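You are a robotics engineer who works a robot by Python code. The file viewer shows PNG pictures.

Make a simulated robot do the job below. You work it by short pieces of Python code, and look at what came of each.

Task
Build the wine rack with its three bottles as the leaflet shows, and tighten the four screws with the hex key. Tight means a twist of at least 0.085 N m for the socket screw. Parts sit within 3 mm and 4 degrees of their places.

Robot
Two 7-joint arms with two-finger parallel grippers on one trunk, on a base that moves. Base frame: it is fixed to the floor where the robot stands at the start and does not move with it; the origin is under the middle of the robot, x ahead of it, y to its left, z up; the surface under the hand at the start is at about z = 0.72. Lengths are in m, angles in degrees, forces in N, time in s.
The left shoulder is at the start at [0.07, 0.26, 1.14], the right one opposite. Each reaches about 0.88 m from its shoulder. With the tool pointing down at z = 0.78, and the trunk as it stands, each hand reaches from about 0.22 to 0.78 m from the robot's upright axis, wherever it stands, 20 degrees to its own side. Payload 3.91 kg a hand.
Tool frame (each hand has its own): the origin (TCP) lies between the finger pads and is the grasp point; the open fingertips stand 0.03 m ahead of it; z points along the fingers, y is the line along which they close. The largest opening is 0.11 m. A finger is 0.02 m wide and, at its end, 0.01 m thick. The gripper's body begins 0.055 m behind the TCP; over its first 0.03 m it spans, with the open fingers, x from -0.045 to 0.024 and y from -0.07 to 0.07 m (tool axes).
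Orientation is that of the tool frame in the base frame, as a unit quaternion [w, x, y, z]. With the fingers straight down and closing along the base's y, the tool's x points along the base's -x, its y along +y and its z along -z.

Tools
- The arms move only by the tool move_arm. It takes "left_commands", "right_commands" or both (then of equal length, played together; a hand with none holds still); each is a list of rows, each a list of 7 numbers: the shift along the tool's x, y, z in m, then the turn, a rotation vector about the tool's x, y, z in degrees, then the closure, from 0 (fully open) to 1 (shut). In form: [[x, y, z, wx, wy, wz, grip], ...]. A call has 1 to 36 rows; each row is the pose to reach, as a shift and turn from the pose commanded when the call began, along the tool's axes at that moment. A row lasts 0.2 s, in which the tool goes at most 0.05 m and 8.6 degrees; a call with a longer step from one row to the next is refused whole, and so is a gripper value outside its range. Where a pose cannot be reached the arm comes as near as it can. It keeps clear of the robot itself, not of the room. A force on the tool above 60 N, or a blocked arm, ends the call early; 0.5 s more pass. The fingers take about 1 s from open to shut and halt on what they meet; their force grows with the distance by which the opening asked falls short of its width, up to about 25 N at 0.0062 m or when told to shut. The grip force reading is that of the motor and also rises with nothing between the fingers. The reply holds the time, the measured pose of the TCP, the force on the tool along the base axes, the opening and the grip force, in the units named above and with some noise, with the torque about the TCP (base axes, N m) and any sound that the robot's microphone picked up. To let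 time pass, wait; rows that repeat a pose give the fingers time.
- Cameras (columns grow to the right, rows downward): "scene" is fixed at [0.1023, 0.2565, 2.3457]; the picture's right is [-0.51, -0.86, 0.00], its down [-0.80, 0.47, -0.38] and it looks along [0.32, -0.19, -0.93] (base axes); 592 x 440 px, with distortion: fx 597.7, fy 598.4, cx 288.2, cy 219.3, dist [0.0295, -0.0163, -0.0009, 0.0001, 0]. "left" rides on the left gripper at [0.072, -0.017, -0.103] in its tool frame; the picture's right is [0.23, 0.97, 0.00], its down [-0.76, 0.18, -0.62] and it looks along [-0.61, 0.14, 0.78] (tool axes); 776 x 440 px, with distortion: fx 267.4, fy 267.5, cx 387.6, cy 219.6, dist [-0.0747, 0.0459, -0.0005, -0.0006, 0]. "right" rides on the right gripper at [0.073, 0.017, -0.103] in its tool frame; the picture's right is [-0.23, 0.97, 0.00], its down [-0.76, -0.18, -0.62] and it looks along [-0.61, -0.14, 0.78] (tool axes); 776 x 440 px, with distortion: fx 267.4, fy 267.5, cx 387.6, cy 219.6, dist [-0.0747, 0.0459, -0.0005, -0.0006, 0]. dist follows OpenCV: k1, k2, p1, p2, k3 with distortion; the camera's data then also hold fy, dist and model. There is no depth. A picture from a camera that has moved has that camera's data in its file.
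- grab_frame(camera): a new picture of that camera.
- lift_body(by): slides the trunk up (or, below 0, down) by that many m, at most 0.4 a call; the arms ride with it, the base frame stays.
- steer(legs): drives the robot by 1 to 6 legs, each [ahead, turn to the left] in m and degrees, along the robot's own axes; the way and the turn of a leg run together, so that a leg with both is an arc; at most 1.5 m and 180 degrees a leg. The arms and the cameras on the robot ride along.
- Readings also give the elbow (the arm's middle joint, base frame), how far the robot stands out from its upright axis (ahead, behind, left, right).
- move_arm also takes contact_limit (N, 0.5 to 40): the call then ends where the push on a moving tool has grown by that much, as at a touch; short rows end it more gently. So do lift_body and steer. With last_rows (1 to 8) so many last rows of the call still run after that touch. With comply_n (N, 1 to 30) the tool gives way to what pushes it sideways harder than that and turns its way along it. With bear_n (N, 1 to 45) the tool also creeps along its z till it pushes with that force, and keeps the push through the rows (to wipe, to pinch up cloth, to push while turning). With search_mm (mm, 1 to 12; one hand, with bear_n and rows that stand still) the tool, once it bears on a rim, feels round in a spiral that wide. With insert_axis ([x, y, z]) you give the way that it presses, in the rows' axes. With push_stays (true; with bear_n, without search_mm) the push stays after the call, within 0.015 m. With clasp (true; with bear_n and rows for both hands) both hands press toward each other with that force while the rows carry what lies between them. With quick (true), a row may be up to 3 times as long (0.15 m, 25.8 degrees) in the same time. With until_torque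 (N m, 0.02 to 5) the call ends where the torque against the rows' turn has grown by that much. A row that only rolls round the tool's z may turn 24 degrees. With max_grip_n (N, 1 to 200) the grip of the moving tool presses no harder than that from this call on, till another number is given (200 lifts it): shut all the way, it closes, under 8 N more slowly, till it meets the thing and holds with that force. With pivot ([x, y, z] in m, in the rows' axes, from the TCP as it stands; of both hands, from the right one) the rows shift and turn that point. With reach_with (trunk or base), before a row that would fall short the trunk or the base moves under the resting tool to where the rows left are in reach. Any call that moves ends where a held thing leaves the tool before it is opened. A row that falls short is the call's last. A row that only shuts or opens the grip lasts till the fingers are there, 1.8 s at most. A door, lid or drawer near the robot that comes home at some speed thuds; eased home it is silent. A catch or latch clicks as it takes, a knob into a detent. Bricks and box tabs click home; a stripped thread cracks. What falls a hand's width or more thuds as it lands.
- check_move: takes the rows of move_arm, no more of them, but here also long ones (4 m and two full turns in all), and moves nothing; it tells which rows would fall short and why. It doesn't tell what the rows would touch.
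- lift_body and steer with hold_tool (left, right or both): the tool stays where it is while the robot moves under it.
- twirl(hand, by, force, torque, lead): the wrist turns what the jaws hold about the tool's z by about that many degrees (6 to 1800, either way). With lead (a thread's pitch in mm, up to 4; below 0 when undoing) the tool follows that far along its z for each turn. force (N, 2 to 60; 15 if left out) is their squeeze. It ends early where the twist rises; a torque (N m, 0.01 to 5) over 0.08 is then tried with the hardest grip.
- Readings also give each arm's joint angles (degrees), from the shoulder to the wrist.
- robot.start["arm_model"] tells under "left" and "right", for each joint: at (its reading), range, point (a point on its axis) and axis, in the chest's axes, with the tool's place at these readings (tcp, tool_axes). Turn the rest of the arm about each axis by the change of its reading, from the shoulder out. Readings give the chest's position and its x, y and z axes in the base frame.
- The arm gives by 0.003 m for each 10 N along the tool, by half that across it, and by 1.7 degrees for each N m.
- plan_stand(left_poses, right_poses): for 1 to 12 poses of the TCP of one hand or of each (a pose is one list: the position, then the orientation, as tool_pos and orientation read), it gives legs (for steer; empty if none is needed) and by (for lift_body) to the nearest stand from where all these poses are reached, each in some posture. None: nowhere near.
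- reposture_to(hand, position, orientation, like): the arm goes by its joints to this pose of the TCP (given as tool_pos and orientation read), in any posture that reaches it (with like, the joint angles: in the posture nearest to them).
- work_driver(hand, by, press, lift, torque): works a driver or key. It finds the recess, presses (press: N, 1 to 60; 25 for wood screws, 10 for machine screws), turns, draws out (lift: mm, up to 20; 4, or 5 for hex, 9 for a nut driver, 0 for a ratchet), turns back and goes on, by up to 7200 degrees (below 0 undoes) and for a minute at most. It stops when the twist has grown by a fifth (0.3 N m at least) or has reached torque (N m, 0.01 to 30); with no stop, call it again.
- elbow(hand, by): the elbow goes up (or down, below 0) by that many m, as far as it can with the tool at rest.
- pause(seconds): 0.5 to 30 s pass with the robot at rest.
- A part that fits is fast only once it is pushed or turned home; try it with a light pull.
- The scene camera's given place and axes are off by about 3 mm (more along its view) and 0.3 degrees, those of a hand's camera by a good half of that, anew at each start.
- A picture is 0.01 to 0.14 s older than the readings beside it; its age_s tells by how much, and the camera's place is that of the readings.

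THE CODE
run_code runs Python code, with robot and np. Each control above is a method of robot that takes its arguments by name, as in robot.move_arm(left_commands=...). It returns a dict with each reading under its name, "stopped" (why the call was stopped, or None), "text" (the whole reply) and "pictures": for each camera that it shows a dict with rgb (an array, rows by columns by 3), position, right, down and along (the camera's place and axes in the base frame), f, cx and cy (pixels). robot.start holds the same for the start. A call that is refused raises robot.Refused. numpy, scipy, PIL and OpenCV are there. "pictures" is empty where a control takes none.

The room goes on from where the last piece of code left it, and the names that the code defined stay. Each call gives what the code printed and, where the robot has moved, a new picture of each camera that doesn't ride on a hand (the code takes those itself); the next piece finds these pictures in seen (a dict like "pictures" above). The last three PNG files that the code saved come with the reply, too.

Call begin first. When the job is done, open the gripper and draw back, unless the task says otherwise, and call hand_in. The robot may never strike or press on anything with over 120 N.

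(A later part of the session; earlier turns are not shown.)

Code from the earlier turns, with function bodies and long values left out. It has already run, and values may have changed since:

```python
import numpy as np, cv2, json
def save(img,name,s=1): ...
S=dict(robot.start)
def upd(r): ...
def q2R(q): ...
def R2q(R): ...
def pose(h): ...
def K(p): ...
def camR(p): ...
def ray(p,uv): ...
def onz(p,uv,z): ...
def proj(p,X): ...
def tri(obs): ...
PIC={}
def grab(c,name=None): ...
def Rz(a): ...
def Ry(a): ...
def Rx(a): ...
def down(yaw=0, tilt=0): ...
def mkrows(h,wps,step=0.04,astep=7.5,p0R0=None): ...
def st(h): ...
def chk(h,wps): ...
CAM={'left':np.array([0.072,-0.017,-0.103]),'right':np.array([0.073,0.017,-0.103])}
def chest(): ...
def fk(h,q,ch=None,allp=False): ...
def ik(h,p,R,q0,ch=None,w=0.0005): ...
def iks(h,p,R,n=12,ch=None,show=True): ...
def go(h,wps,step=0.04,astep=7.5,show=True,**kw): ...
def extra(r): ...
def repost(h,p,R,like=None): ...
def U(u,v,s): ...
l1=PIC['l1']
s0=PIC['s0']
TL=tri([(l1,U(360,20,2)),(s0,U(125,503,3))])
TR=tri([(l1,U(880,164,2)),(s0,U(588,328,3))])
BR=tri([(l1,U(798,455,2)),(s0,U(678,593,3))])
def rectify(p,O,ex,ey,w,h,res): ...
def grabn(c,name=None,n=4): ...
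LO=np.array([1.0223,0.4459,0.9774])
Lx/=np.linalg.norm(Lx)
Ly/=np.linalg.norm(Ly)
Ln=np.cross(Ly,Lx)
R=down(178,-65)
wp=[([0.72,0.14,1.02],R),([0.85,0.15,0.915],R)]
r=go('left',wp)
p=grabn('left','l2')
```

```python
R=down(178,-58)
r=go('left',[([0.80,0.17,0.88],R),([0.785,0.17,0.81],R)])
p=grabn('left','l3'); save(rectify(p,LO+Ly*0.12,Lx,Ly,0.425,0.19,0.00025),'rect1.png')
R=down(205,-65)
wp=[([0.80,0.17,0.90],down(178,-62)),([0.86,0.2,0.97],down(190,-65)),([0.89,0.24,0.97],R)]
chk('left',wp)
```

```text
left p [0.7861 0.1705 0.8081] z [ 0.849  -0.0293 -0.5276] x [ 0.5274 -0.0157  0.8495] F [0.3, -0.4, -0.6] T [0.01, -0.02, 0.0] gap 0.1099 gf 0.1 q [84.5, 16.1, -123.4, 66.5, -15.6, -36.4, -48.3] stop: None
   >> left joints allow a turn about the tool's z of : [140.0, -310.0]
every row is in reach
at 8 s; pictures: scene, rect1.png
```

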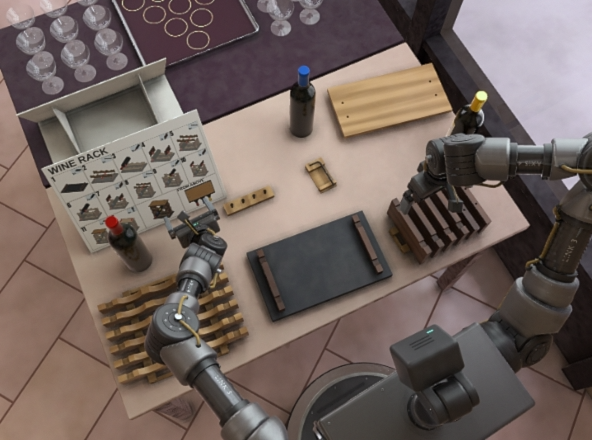

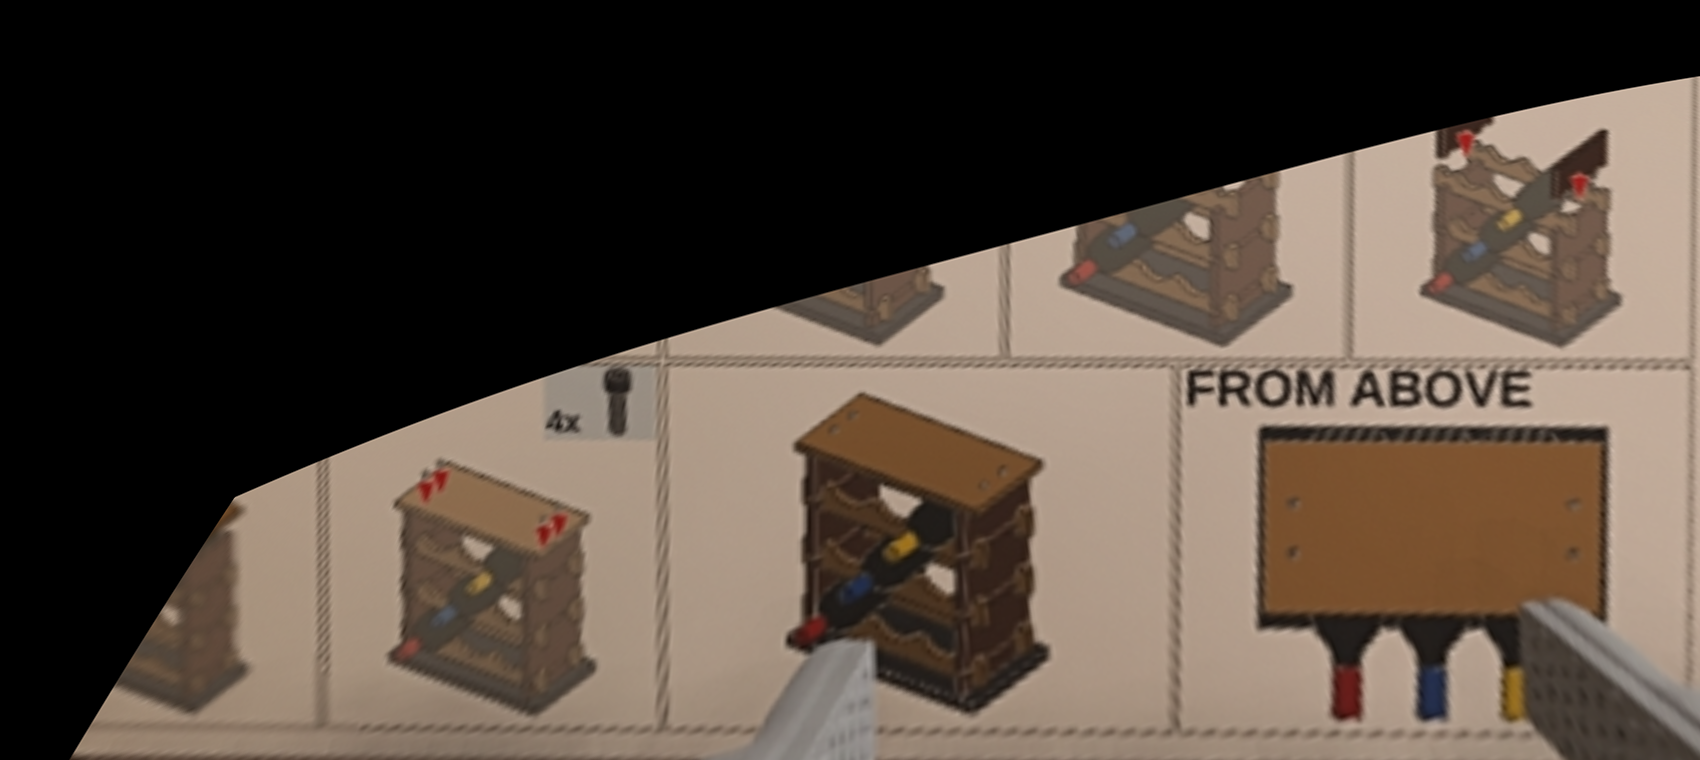

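```python
R=down(203,-65)
wp=[([0.80,0.17,0.90],down(178,-62)),([0.86,0.19,0.97],down(190,-65)),([0.895,0.225,0.975],R)]
r=go('left',wp)
p=grabn('left','l4'); save(rectify(p,LO-Lx*0.02,Lx,Ly,0.36,0.26,0.00022),'rect1.png')
```

```text
left p [0.895  0.2244 0.9755] z [ 0.8351  0.3533 -0.4217] x [0.39   0.1606 0.9067] F [-0.6, -0.2, -0.2] T [0.02, -0.01, 0.02] gap 0.1099 gf 0.0 q [87.3, -4.5, -106.6, 12.4, -33.3, -27.6, -55.2] stop: None
   >> left joints allow a turn about the tool's z of : [120.0, -340.0]
at 10 s; pictures: scene, rect1.png
```

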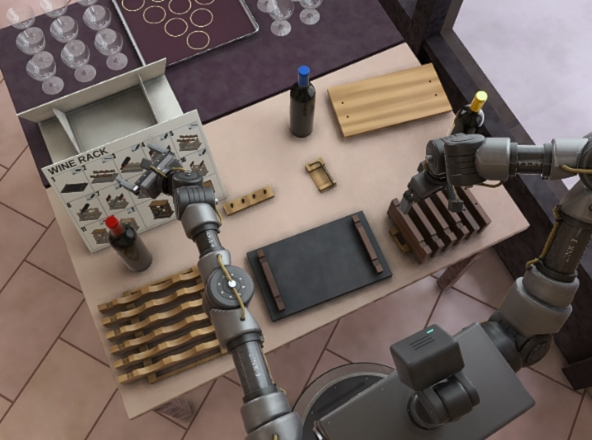

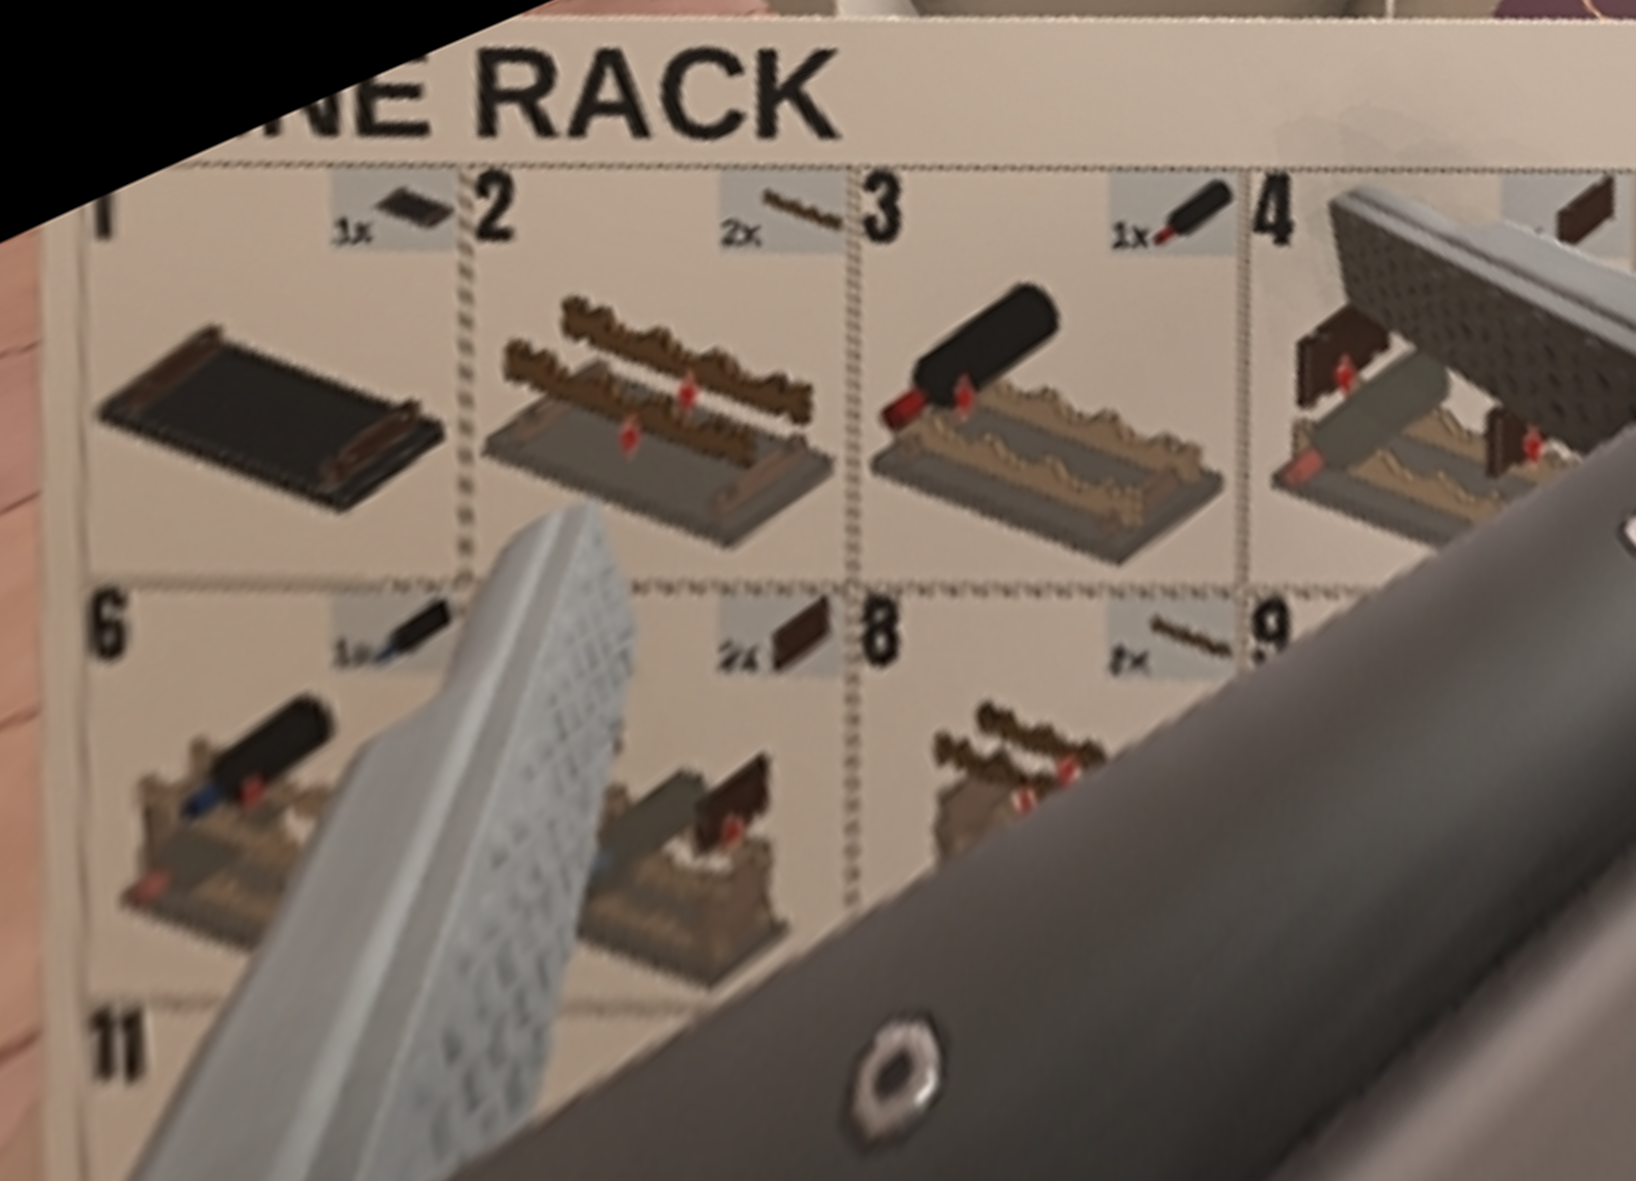

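```python
R=down(178,-58)
r=go('left',[([0.85,0.17,0.97],down(185,-62)),([0.79,0.12,0.86],R),([0.80,0.115,0.795],R)])
p=grabn('left','l5',6); save(p['rgb'],'left.png',2); save(rectify(p,LO+Ly*0.19+Lx*0.26,Lx,Ly,0.18,0.13,0.00012),'rect1.png')
```

```text
left p [0.7973 0.114  0.7975] z [ 0.8513 -0.0294 -0.5238] x [ 0.5236 -0.0157  0.8518] F [0.7, -1.0, 1.1] T [0.01, -0.02, -0.01] gap 0.1099 gf 0.1 q [82.8, 6.3, -125.3, 56.3, -18.7, -34.0, -43.0] stop: None
   >> left joints allow a turn about the tool's z of : [150.0, -290.0]
at 12 s; pictures: scene, left.png, rect1.png
```

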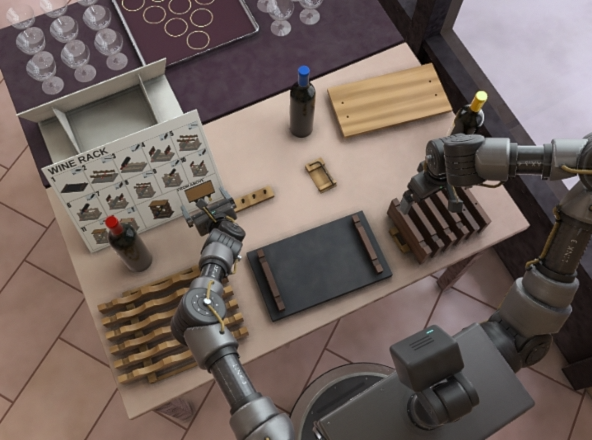

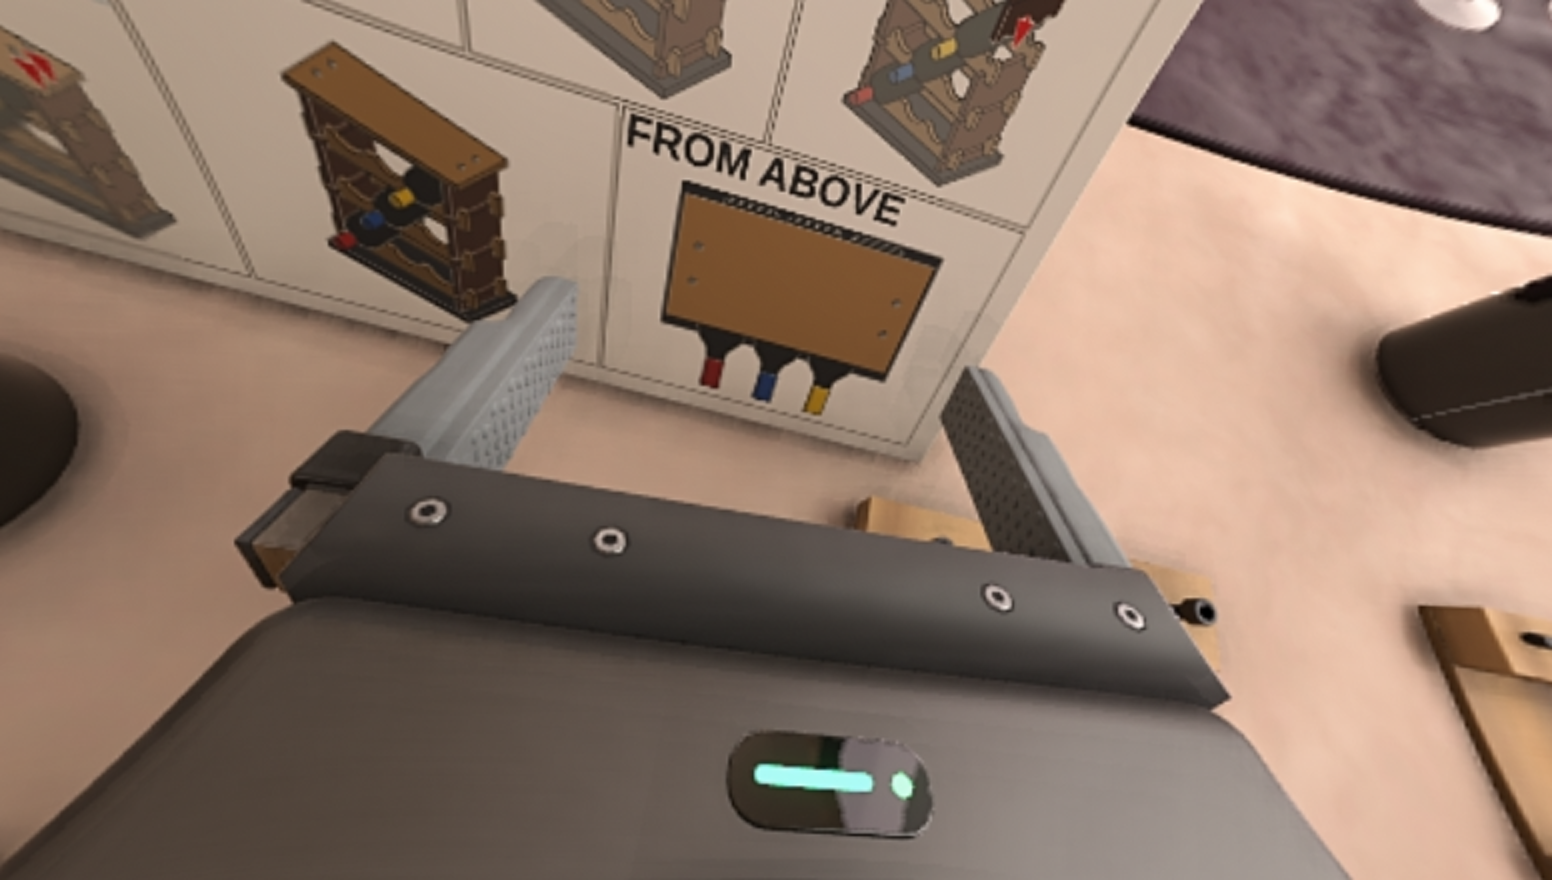

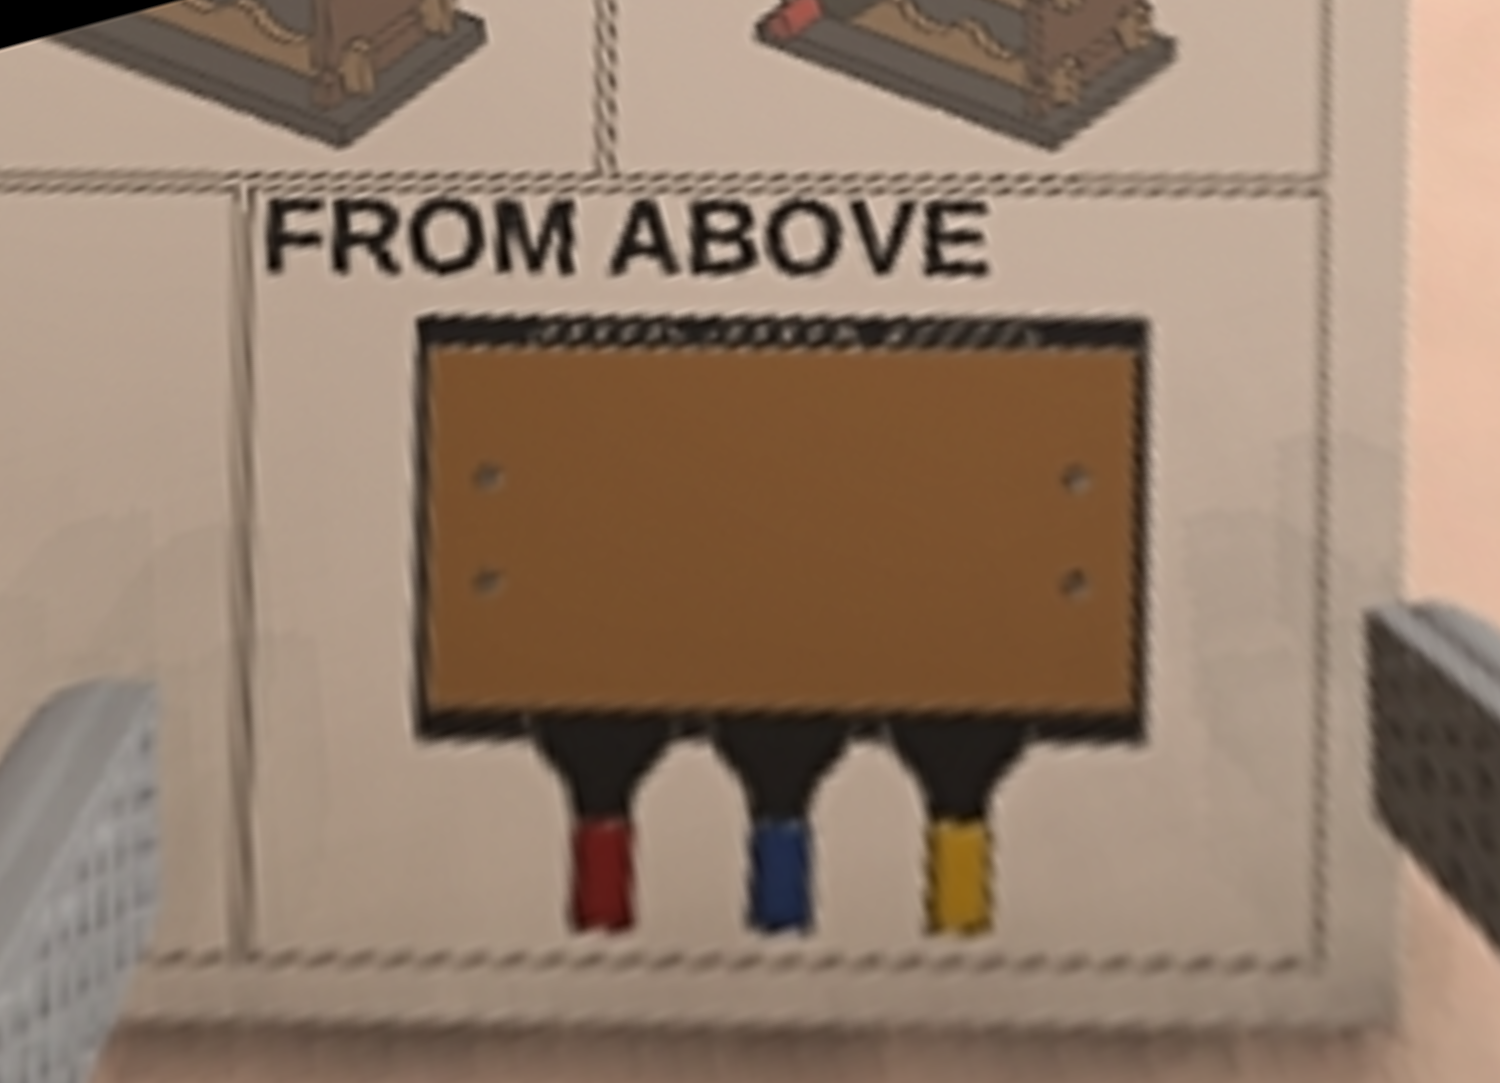

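```python
CAMAX={'left':np.array([[0.2296,0.9733,0],[-0.7615,0.1798,-0.6228],[-0.6062,0.1427,0.7824]]),'right':np.array([[-0.2289,0.9735,0],[-0.7617,-0.1784,-0.6229],[-0.6062,-0.1433,0.7823]])}
def lookpose(h,target,dist,R,px=(388,130)):
    d=CAMAX[h].T@np.array([(px[0]-387.6)/267.4,(px[1]-219.6)/267.4,1]); d/=np.linalg.norm(d)
    return np.array(target)-R@d*dist-R@CAM[h],R
def qpred(h,wps):
    q=np.array(S[h+'_joint angles'])
    for w in wps:
        q,e,m=ik(h,np.array(w[0]),w[1],q); print(np.round(w[0],3),np.round(q),round(e,4),round(m))
r=go('left',[([0.74,0.12,0.90],down(178,-55))])
w=lookpose('left',[0.57,0.34,0.77],0.33,down(180,-22)); print(w[0])
chk('left',[([0.62,0.15,1.0],down(180,-35)),w])
r=go('left',[([0.62,0.15,1.0],down(180,-35)),w])
p=grabn('left','rails1'); save(p['rgb'],'left.png',2)
r=repost('right',[0.45,-0.3,1.1],down(180,-20),like=[115,32,-121,109,-64,5,-16])
p=grabn('right','r1'); save(p['rgb'],'right.png',2)
```

```text
left p [0.7408 0.1212 0.9011] z [ 0.8162 -0.0308 -0.5769] x [ 0.5764 -0.0246  0.8168] F [-0.3, -0.1, 0.6] T [0.03, 0.01, 0.0] gap 0.1099 gf 0.1 q [95.5, 15.5, -115.4, 82.8, -40.6, -40.8, -32.6] stop: None
   >> left joints allow a turn about the tool's z of : [160.0, -360.0]
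[0.5274 0.3493 0.9762]
every row is in reach
left p [0.5282 0.3466 0.9738] z [ 0.3748  0.0047 -0.9271] x [0.9271 0.0032 0.3748] F [0.6, -0.5, -0.1] T [-0.01, -0.01, 0.02] gap 0.1099 gf 0.0 q [117.2, 52.0, -112.7, 119.1, -72.3, -6.2, -24.3] stop: None
   >> left joints allow a turn about the tool's z of : [150.0, -190.0]
Traceback (most recent call last):
  File "code12", line 15, in <module>
    r=repost('right',[0.45,-0.3,1.1],down(180,-20),like=[115,32,-121,109,-64,5,-16])
  File "code5", line 16, in repost
    r=upd(robot.reposture_to(hand=h,position=[float(x) for x in p],orientation=R2q(R),**kw)); st(h); extra(r); return r
          ~~~~~~~~~~~~~~~~~~^^^^^^^^^^^^^^^^^^^^^^^^^^^^^^^^^^^^^^^^^^^^^^^^^^^^^^^^^^^^^^^
Refused: it found no way there; nothing moved
at 17 s; pictures: scene, left.png
```

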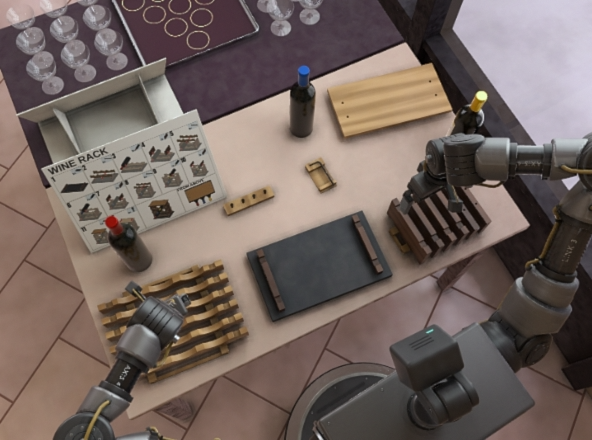

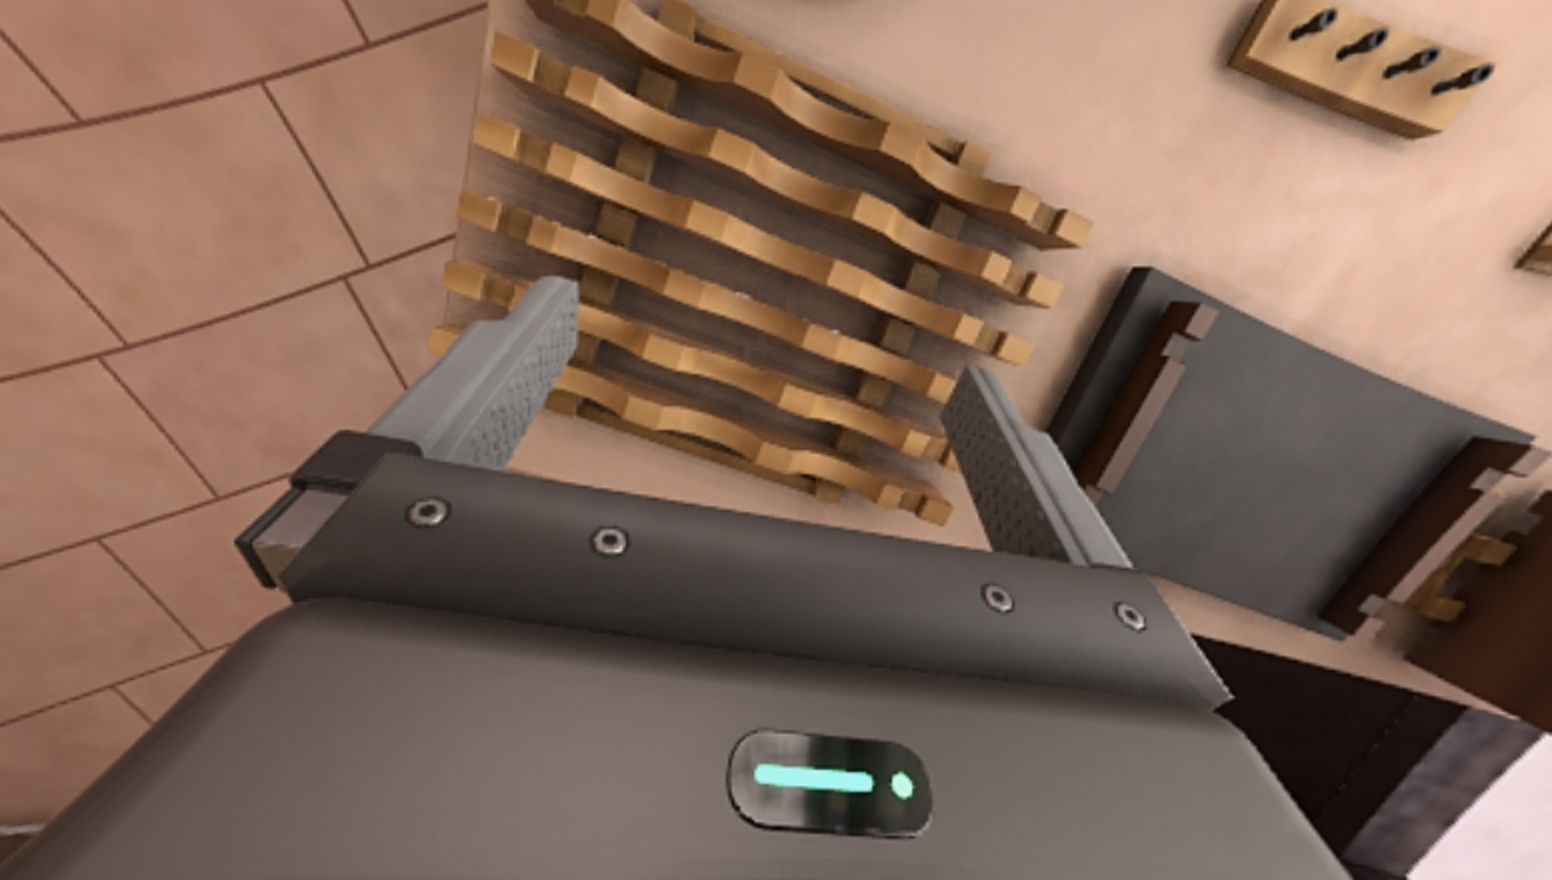

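```python
for z in (0,0.1,0.7):
    print(z,[np.round(onz(s0,U(*uv,3),z),2) for uv in [(1325,100),(1280,130),(1680,570),(1490,760),(1720,1110)]])
print(tri([(l1,U(1245,375,2)),(s0,U(1245,165,3))]))
iks('right',[0.45,-0.3,1.1],down(180,-20),n=10)
iks('right',[0.45,-0.3,1.0],down(180,-20),n=10)
chk('right',[([0.45,-0.3,1.05],down(-90,0)),([0.45,-0.3,1.0],down(-179,-20))])
chk('right',[([0.45,-0.3,1.05],down(90,0)),([0.45,-0.3,1.0],down(179,-20))])
```

```text
0 [array([ 1.38, -1.36,  0.  ]), array([ 1.37, -1.26,  0.  ]), array([ 0.45, -1.3 ,  0.  ]), array([ 0.36, -0.89,  0.  ]), array([-0.16, -0.85,  0.  ])]
0.1 [array([ 1.33, -1.29,  0.1 ]), array([ 1.32, -1.2 ,  0.1 ]), array([ 0.44, -1.24,  0.1 ]), array([ 0.35, -0.84,  0.1 ]), array([-0.15, -0.8 ,  0.1 ])]
0.7 [array([ 1.  , -0.88,  0.7 ]), array([ 0.99, -0.81,  0.7 ]), array([ 0.35, -0.84,  0.7 ]), array([ 0.28, -0.55,  0.7 ]), array([-0.08, -0.52,  0.7 ])]
(array([ 1.0025, -0.7164,  0.7322]), [0.0436696058282713, 0.043669605828271056])
[ 146.   45. -119.  131.  -72.   16.   -7.] margin 12 elbow [ 0.24 -0.51  1.37]
[-27. 139.  48. 131. -61.  16.  -7.] margin 8 elbow [ 0.22 -0.49  1.4 ]
[157. -23. 140. 132.  43.  17.  -6.] margin 0 elbow [ 0.23 -0.13  1.46]
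[-40. 139.  44. 137. -57.  -2.  -4.] margin 7 elbow [ 0.28 -0.49  1.36]
[ 131.   46. -122.  137.  -69.   -1.   -3.] margin 7 elbow [ 0.29 -0.51  1.32]
[143. -21. 142. 137.  43.  -3. -10.] margin 2 elbow [ 0.31 -0.14  1.42]
right hand would fall short: row 1, 2, 3, 4, 5, 6, 7, 8, 9, 10, 11, 12, 13 (row 1: joint 7 at its end (1 is at the shoulder); short by 0.003 m and 5.0 degrees; another posture of the arm reaches the last pose; with reach_with the robot looks for a place from which the rows are in reach)
every row is in reach
at 17 s; pictures: scene
```

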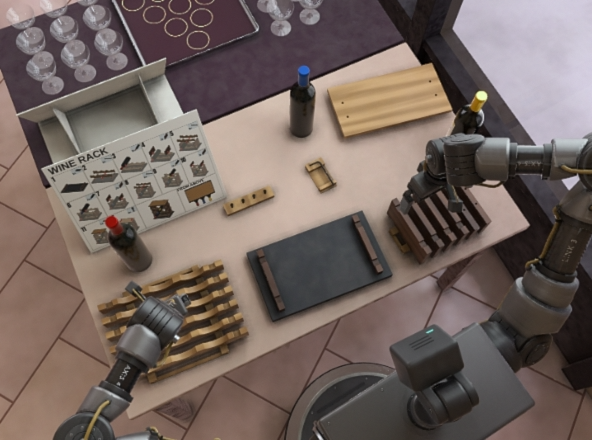

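```python
r=go('right',[([0.45,-0.3,1.08],down(90,0)),([0.47,-0.36,1.05],down(179,-20))])
p=grabn('right','r1'); save(p['rgb'],'right1.png',2)
wp=[([0.62,-0.40,1.08],down(165,-55))]
chk('right',wp)
r=go('right',wp)
p=grabn('right','r2'); save(p['rgb'],'right2.png',2)
```

```text
right p [ 0.4701 -0.3602  1.0494] z [ 0.3444 -0.0067 -0.9388] x [ 0.9387 -0.015   0.3445] F [1.3, 0.4, 0.3] T [-0.03, 0.0, -0.02] gap 0.1101 gf 0.0 q [-31.1, 131.5, 40.5, 128.4, -61.1, 8.3, -18.0] stop: None
   >> right joints allow a turn about the tool's z of : [190.0, -150.0]
every row is in reach
right p [ 0.6201 -0.4016  1.0784] z [ 0.7936 -0.2084 -0.5716] x [ 0.5526 -0.1463  0.8205] F [-0.3, -0.1, 0.1] T [0.02, -0.01, -0.01] gap 0.1101 gf 0.0 q [-42.4, 134.7, 40.1, 116.1, -52.3, -30.9, -14.5] stop: None
   >> right joints allow a turn about the tool's z of : [190.0, -160.0]
at 24 s; pictures: scene, right1.png, right2.png
```

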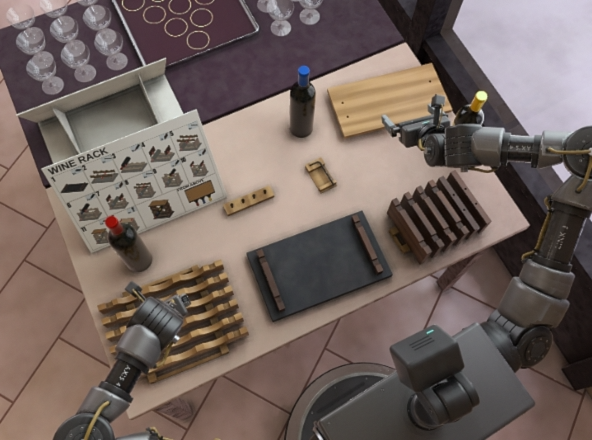

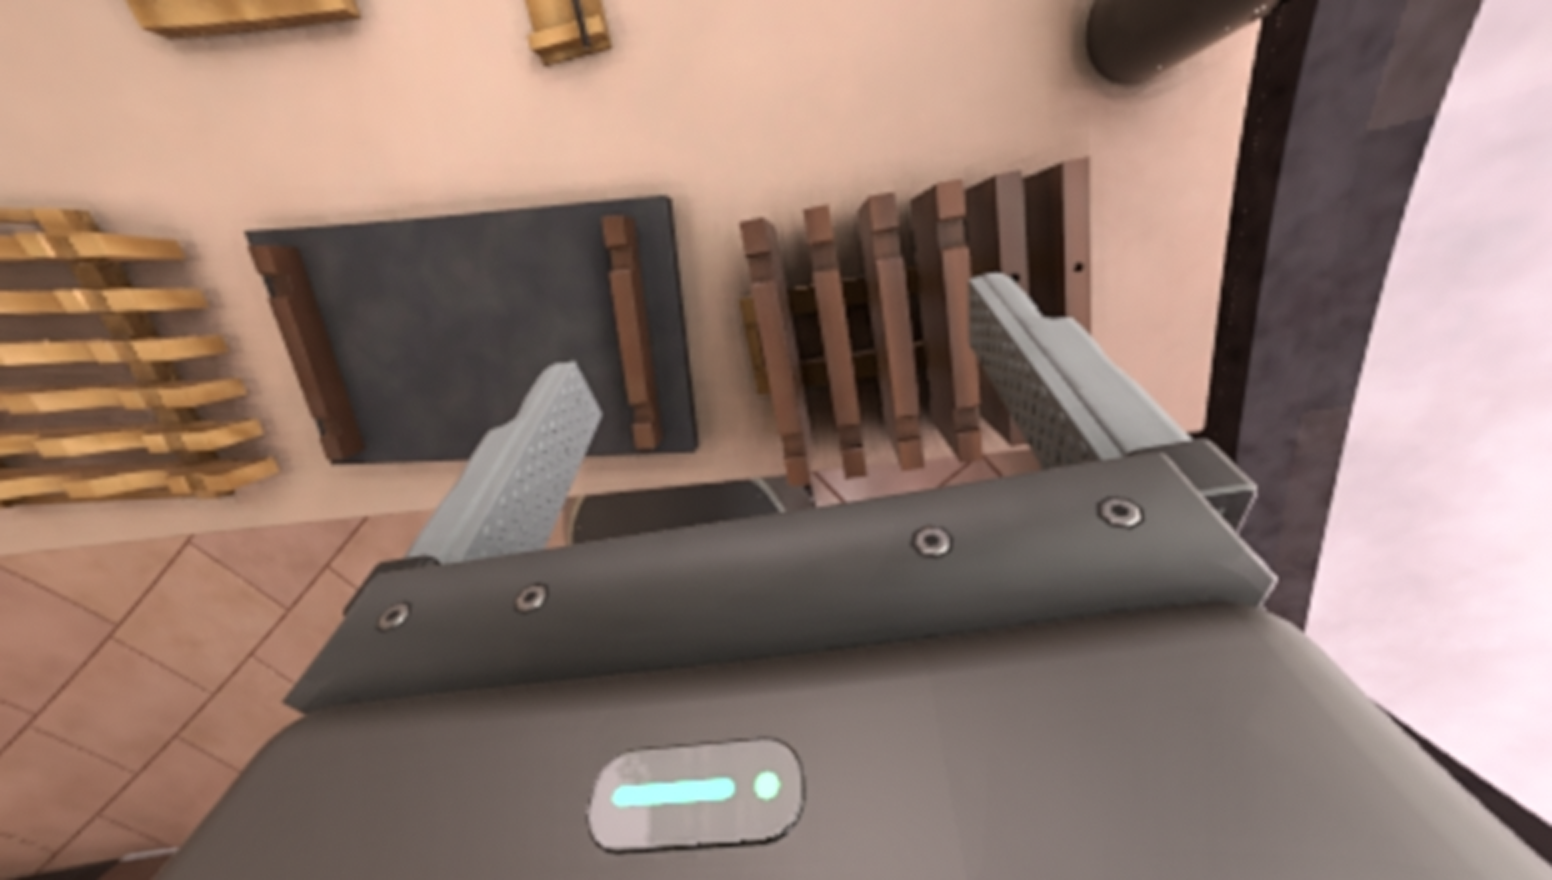

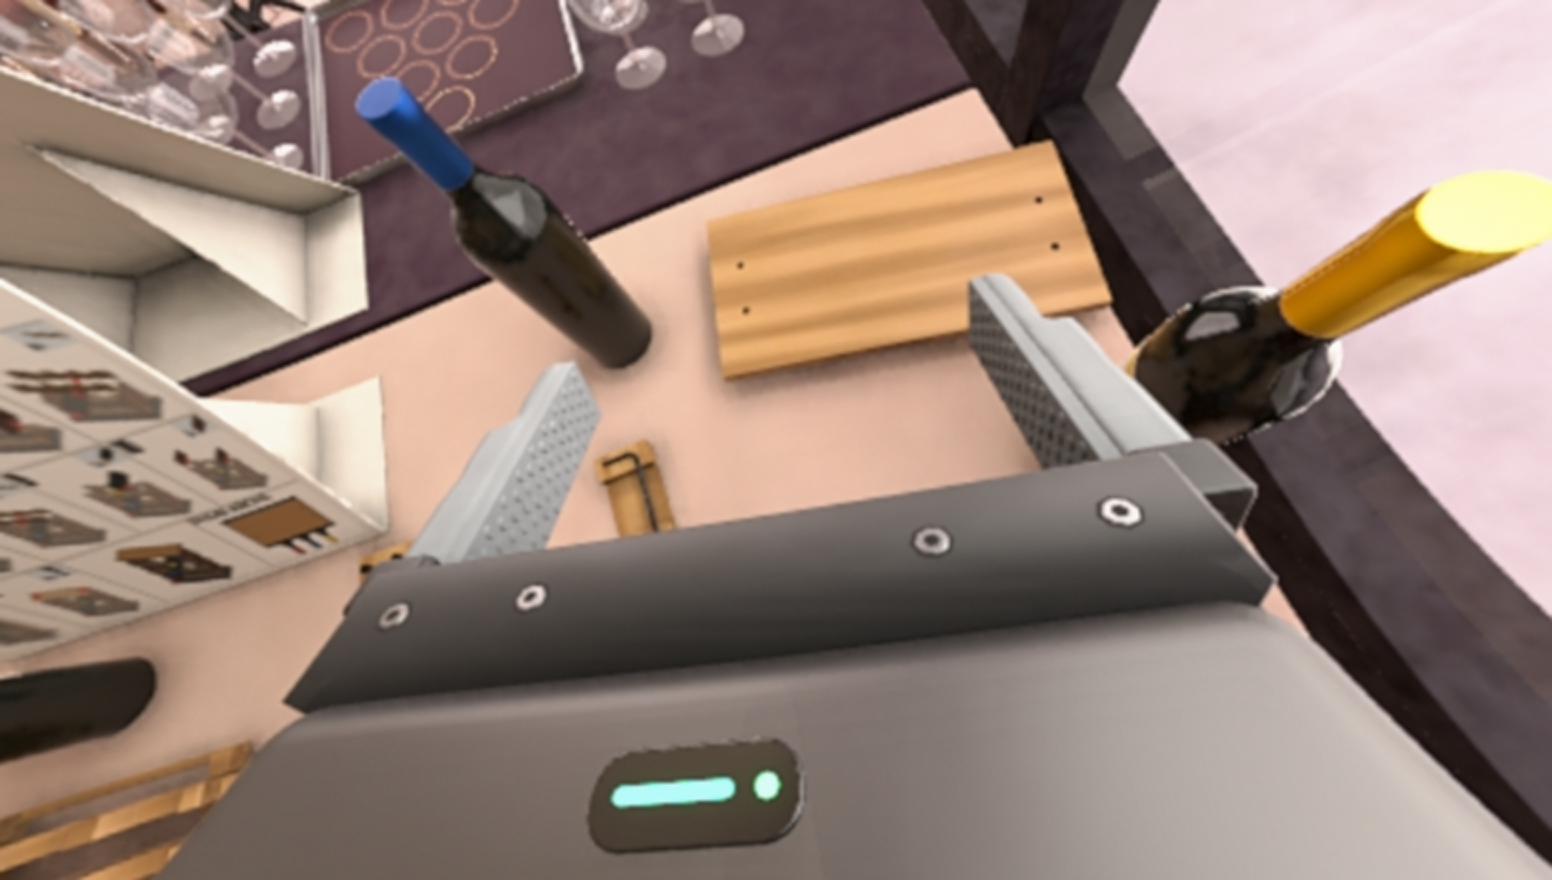

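```python
r2=PIC['r2']; r1=PIC['r1']
for n,a,b in [('topFL',(727,376),(1036,409)),('topBL',(707,221),(982,267)),('topBR',(1052,141),(1294,189)),('topFR',(1111,299),(1358,328)),('h1',(741,265),(1028,308)),('h2',(746,310),(1043,350)),('h3',(1039,200),(1290,243)),('h4',(1055,246),(1308,285)),('yellow',(1490,211),(1444,289)),('tblBR',(976,88),(1217,128)),('sill',(1040,120),(1268,127)),('sill2',(1115,86),(1355,90))]:
    print(n,tri([(r2,U(*a,2)),(s0,U(*b,3))]))
print(tri([(r2,U(727,376,2)),(l1,U(1118,490,2))]))
p=seen['scene']; save(p['rgb'][130:330,80:520],'scene.png',4)
```

```text
topFL (array([ 0.805 , -0.3591,  0.7548]), [0.0028527490330192743, 0.002852749033019445])
topBL (array([ 0.981 , -0.4029,  0.75  ]), [0.002174235549669003, 0.0021742355496690837])
topBR (array([ 0.9213, -0.7751,  0.7002]), [0.00016057193528011855, 0.00016057193527985262])
topFR (array([ 0.7128, -0.6859,  0.7663]), [0.0037451510525397273, 0.0037451510525397702])
h1 (array([ 0.9109, -0.4156,  0.7534]), [0.003197110366799752, 0.003197110366799908])
h2 (array([ 0.859 , -0.4011,  0.7568]), [0.002826337237465858, 0.0028263372374658017])
h3 (array([ 0.8805, -0.7472,  0.6689]), [0.0014822121528978393, 0.001482212152897839])
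h4 (array([ 0.8785, -0.8053,  0.5465]), [0.0008829561407071671, 0.0008829561407072225])
yellow (array([ 0.6085, -0.6241,  1.019 ]), [0.0025383973969313883, 0.0025383973969314716])
tblBR (array([ 1.0367, -0.7521,  0.6926]), [0.0011682587145961845, 0.0011682587145964462])
sill (array([ 1.1352, -0.9563,  0.4599]), [0.003471743597764114, 0.003471743597764025])
sill2 (array([ 1.1158, -1.0689,  0.4797]), [3.2664694820072664e-05, 3.266469481987315e-05])
(array([ 0.8044, -0.3582,  0.7483]), [0.0006985638053605452, 0.0006985638053604918])
at 24 s; pictures: scene.png
```

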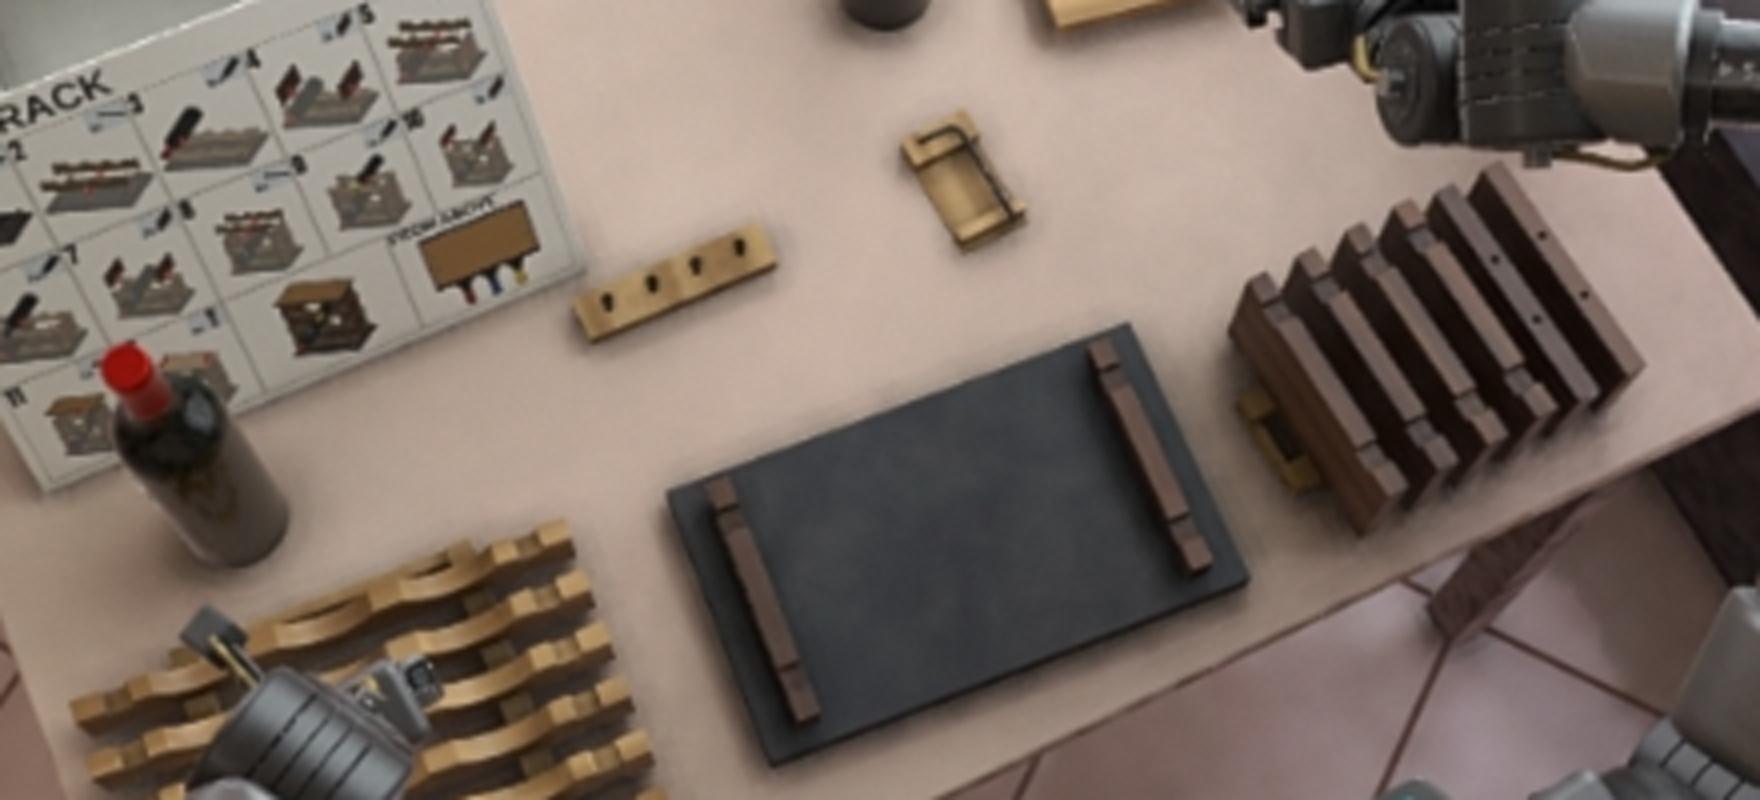

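```python
r=go('right',[([0.45,-0.45,1.08],down(170,-20))])
C0=np.array([0.505,-0.083,0.72]); A0=-9.5
def W(u,v,z): return C0+Rz(A0)@np.array([u,v,z])
w=lookpose('left',W(0,0.146,0.04),0.2,down(180+A0,-22)); print(w[0])
r=go('left',[([0.5,0.15,0.97],down(180+A0,-22)),w])
p=grabn('left','b1'); save(p['rgb'],'left1.png',2)
w=lookpose('left',W(0,0.146,0.04),0.2,down(90+A0,-35)); print(w[0])
chk('left',[w])
```

```text
right p [ 0.4477 -0.4456  1.0836] z [ 0.3346 -0.062  -0.9403] x [ 0.925  -0.1691  0.3403] F [-0.3, 0.6, 0.2] T [-0.03, 0.01, -0.01] gap 0.1101 gf 0.1 q [-18.5, 123.3, 32.7, 123.6, -70.1, 13.6, -24.6] stop: None
   >> right joints allow a turn about the tool's z of : [190.0, -150.0]
[0.4925 0.066  0.8367]
left p [0.4925 0.0696 0.8403] z [ 0.3693 -0.0621 -0.9272] x [ 0.9146 -0.1524  0.3745] F [0.6, -0.1, -0.2] T [-0.01, -0.01, 0.01] gap 0.1099 gf 0.0 q [98.7, 9.1, -113.4, 114.8, -68.2, -22.9, 4.7] stop: None
   >> left joints allow a turn about the tool's z of : [180.0, -170.0]
[0.5368 0.1137 0.8264]
every row is in reach
at 28 s; pictures: scene, left1.png
```

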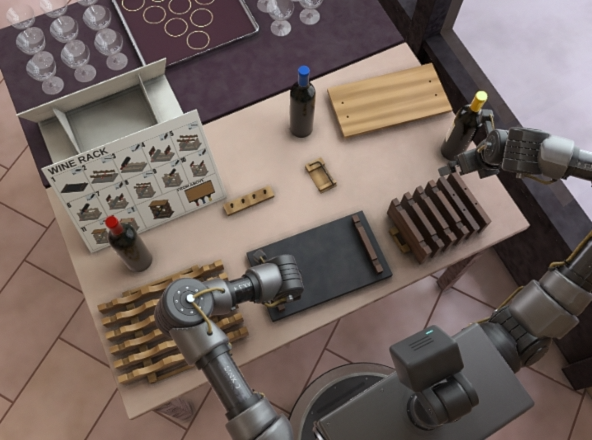

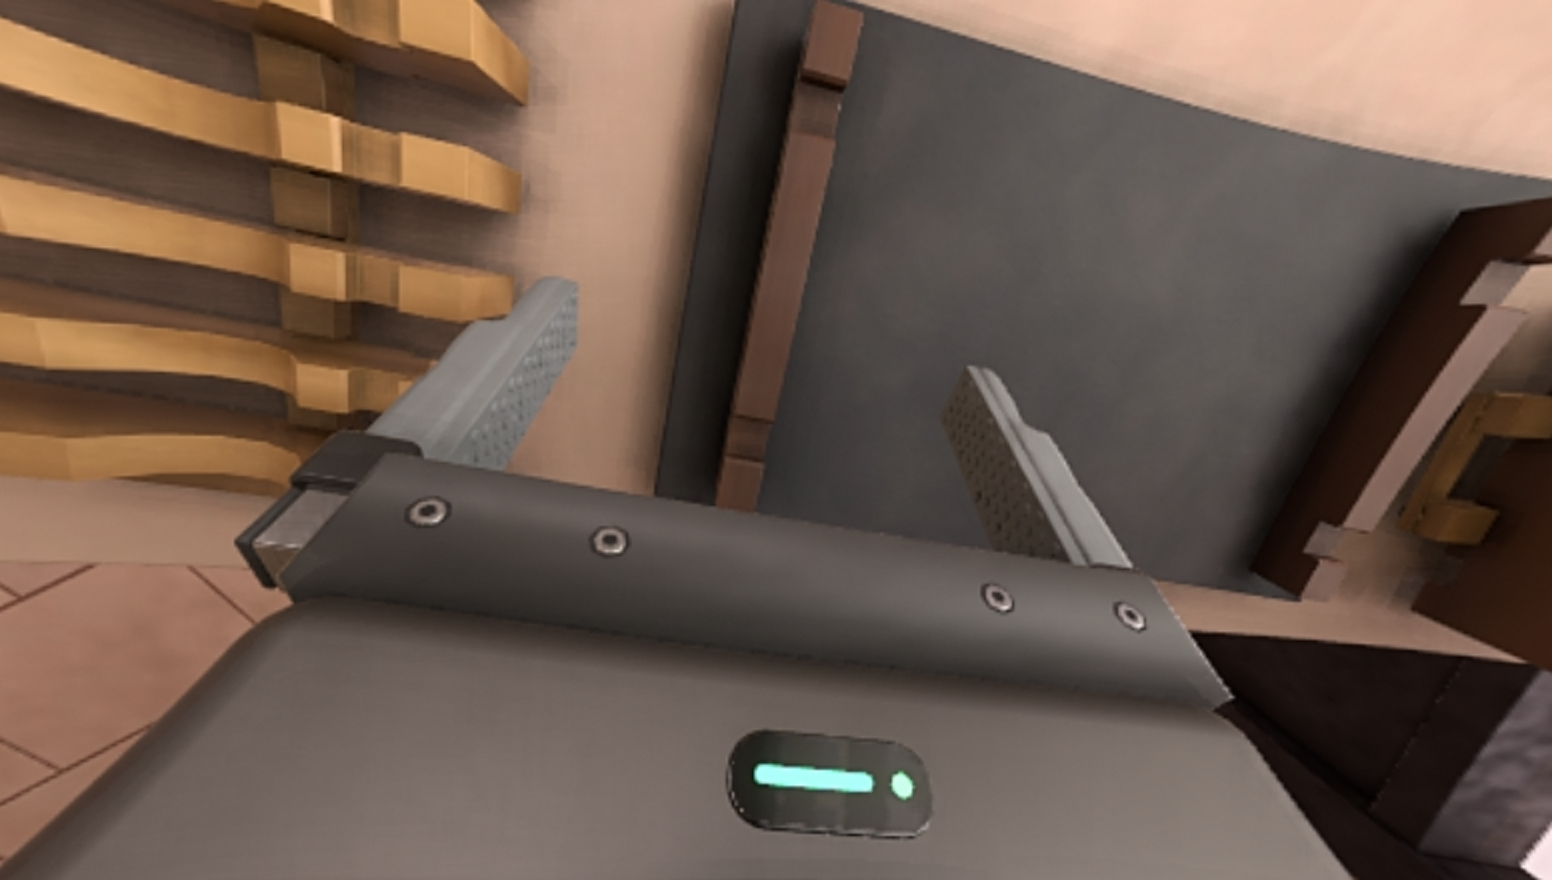

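```python
def settle(t=0.5):
    return upd(robot.pause(seconds=t))
def look(h,target,dist,R,name,px=(388,130),via=[],n=4):
    w=lookpose(h,target,dist,R,px); r=go(h,via+[w,w,w]); settle(); p=grabn(h,name,n); return p
p=look('left',W(0,0.146,0.035),0.2,down(90+A0,15),'b2',via=[([0.5,0.03,0.88],down(135+A0,0))])
save(p['rgb'],'left1.png',2)
ps=[grab('left') for i in range(8)]
print(np.std([x['position'] for x in ps],0),np.std([x['along'] for x in ps],0),np.std([x['right'] for x in ps],0))
for i in range(3):
    settle(); print(S['left_tool_pos'],S['left_orientation'],S['left_contact_force'],S['left_ft_torque'])
```

```text
left p [0.5247 0.0426 0.8374] z [ 0.0379  0.2558 -0.966 ] x [-0.1585 -0.9529 -0.2586] F [1.2, 0.0, -0.9] T [-0.01, -0.01, -0.04] gap 0.1099 gf 0.0 q [104.7, -11.2, -128.2, 82.1, -66.3, 18.0, -99.2] stop: None
   >> left_mean force : [0.39, 0.21, -0.03]
   >> right_mean force : [0.1, -0.08, -0.05]
   >> left joints allow a turn about the tool's z of : [80.0, -270.0]
[0. 0. 0.] [0. 0. 0.] [0. 0. 0.]
[0.5247, 0.0427, 0.8375] [0.098, -0.642, 0.756, 0.085] [-0.5, 0.2, 0.9] [0.0, 0.0, -0.01]
[0.5247, 0.0427, 0.8375] [0.098, -0.642, 0.756, 0.085] [-0.2, -0.2, -0.4] [-0.01, 0.05, 0.01]
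[0.5247, 0.0427, 0.8375] [0.098, -0.642, 0.756, 0.085] [-0.7, -0.7, -0.7] [-0.03, -0.04, -0.05]
at 33 s; pictures: scene, left1.png
```

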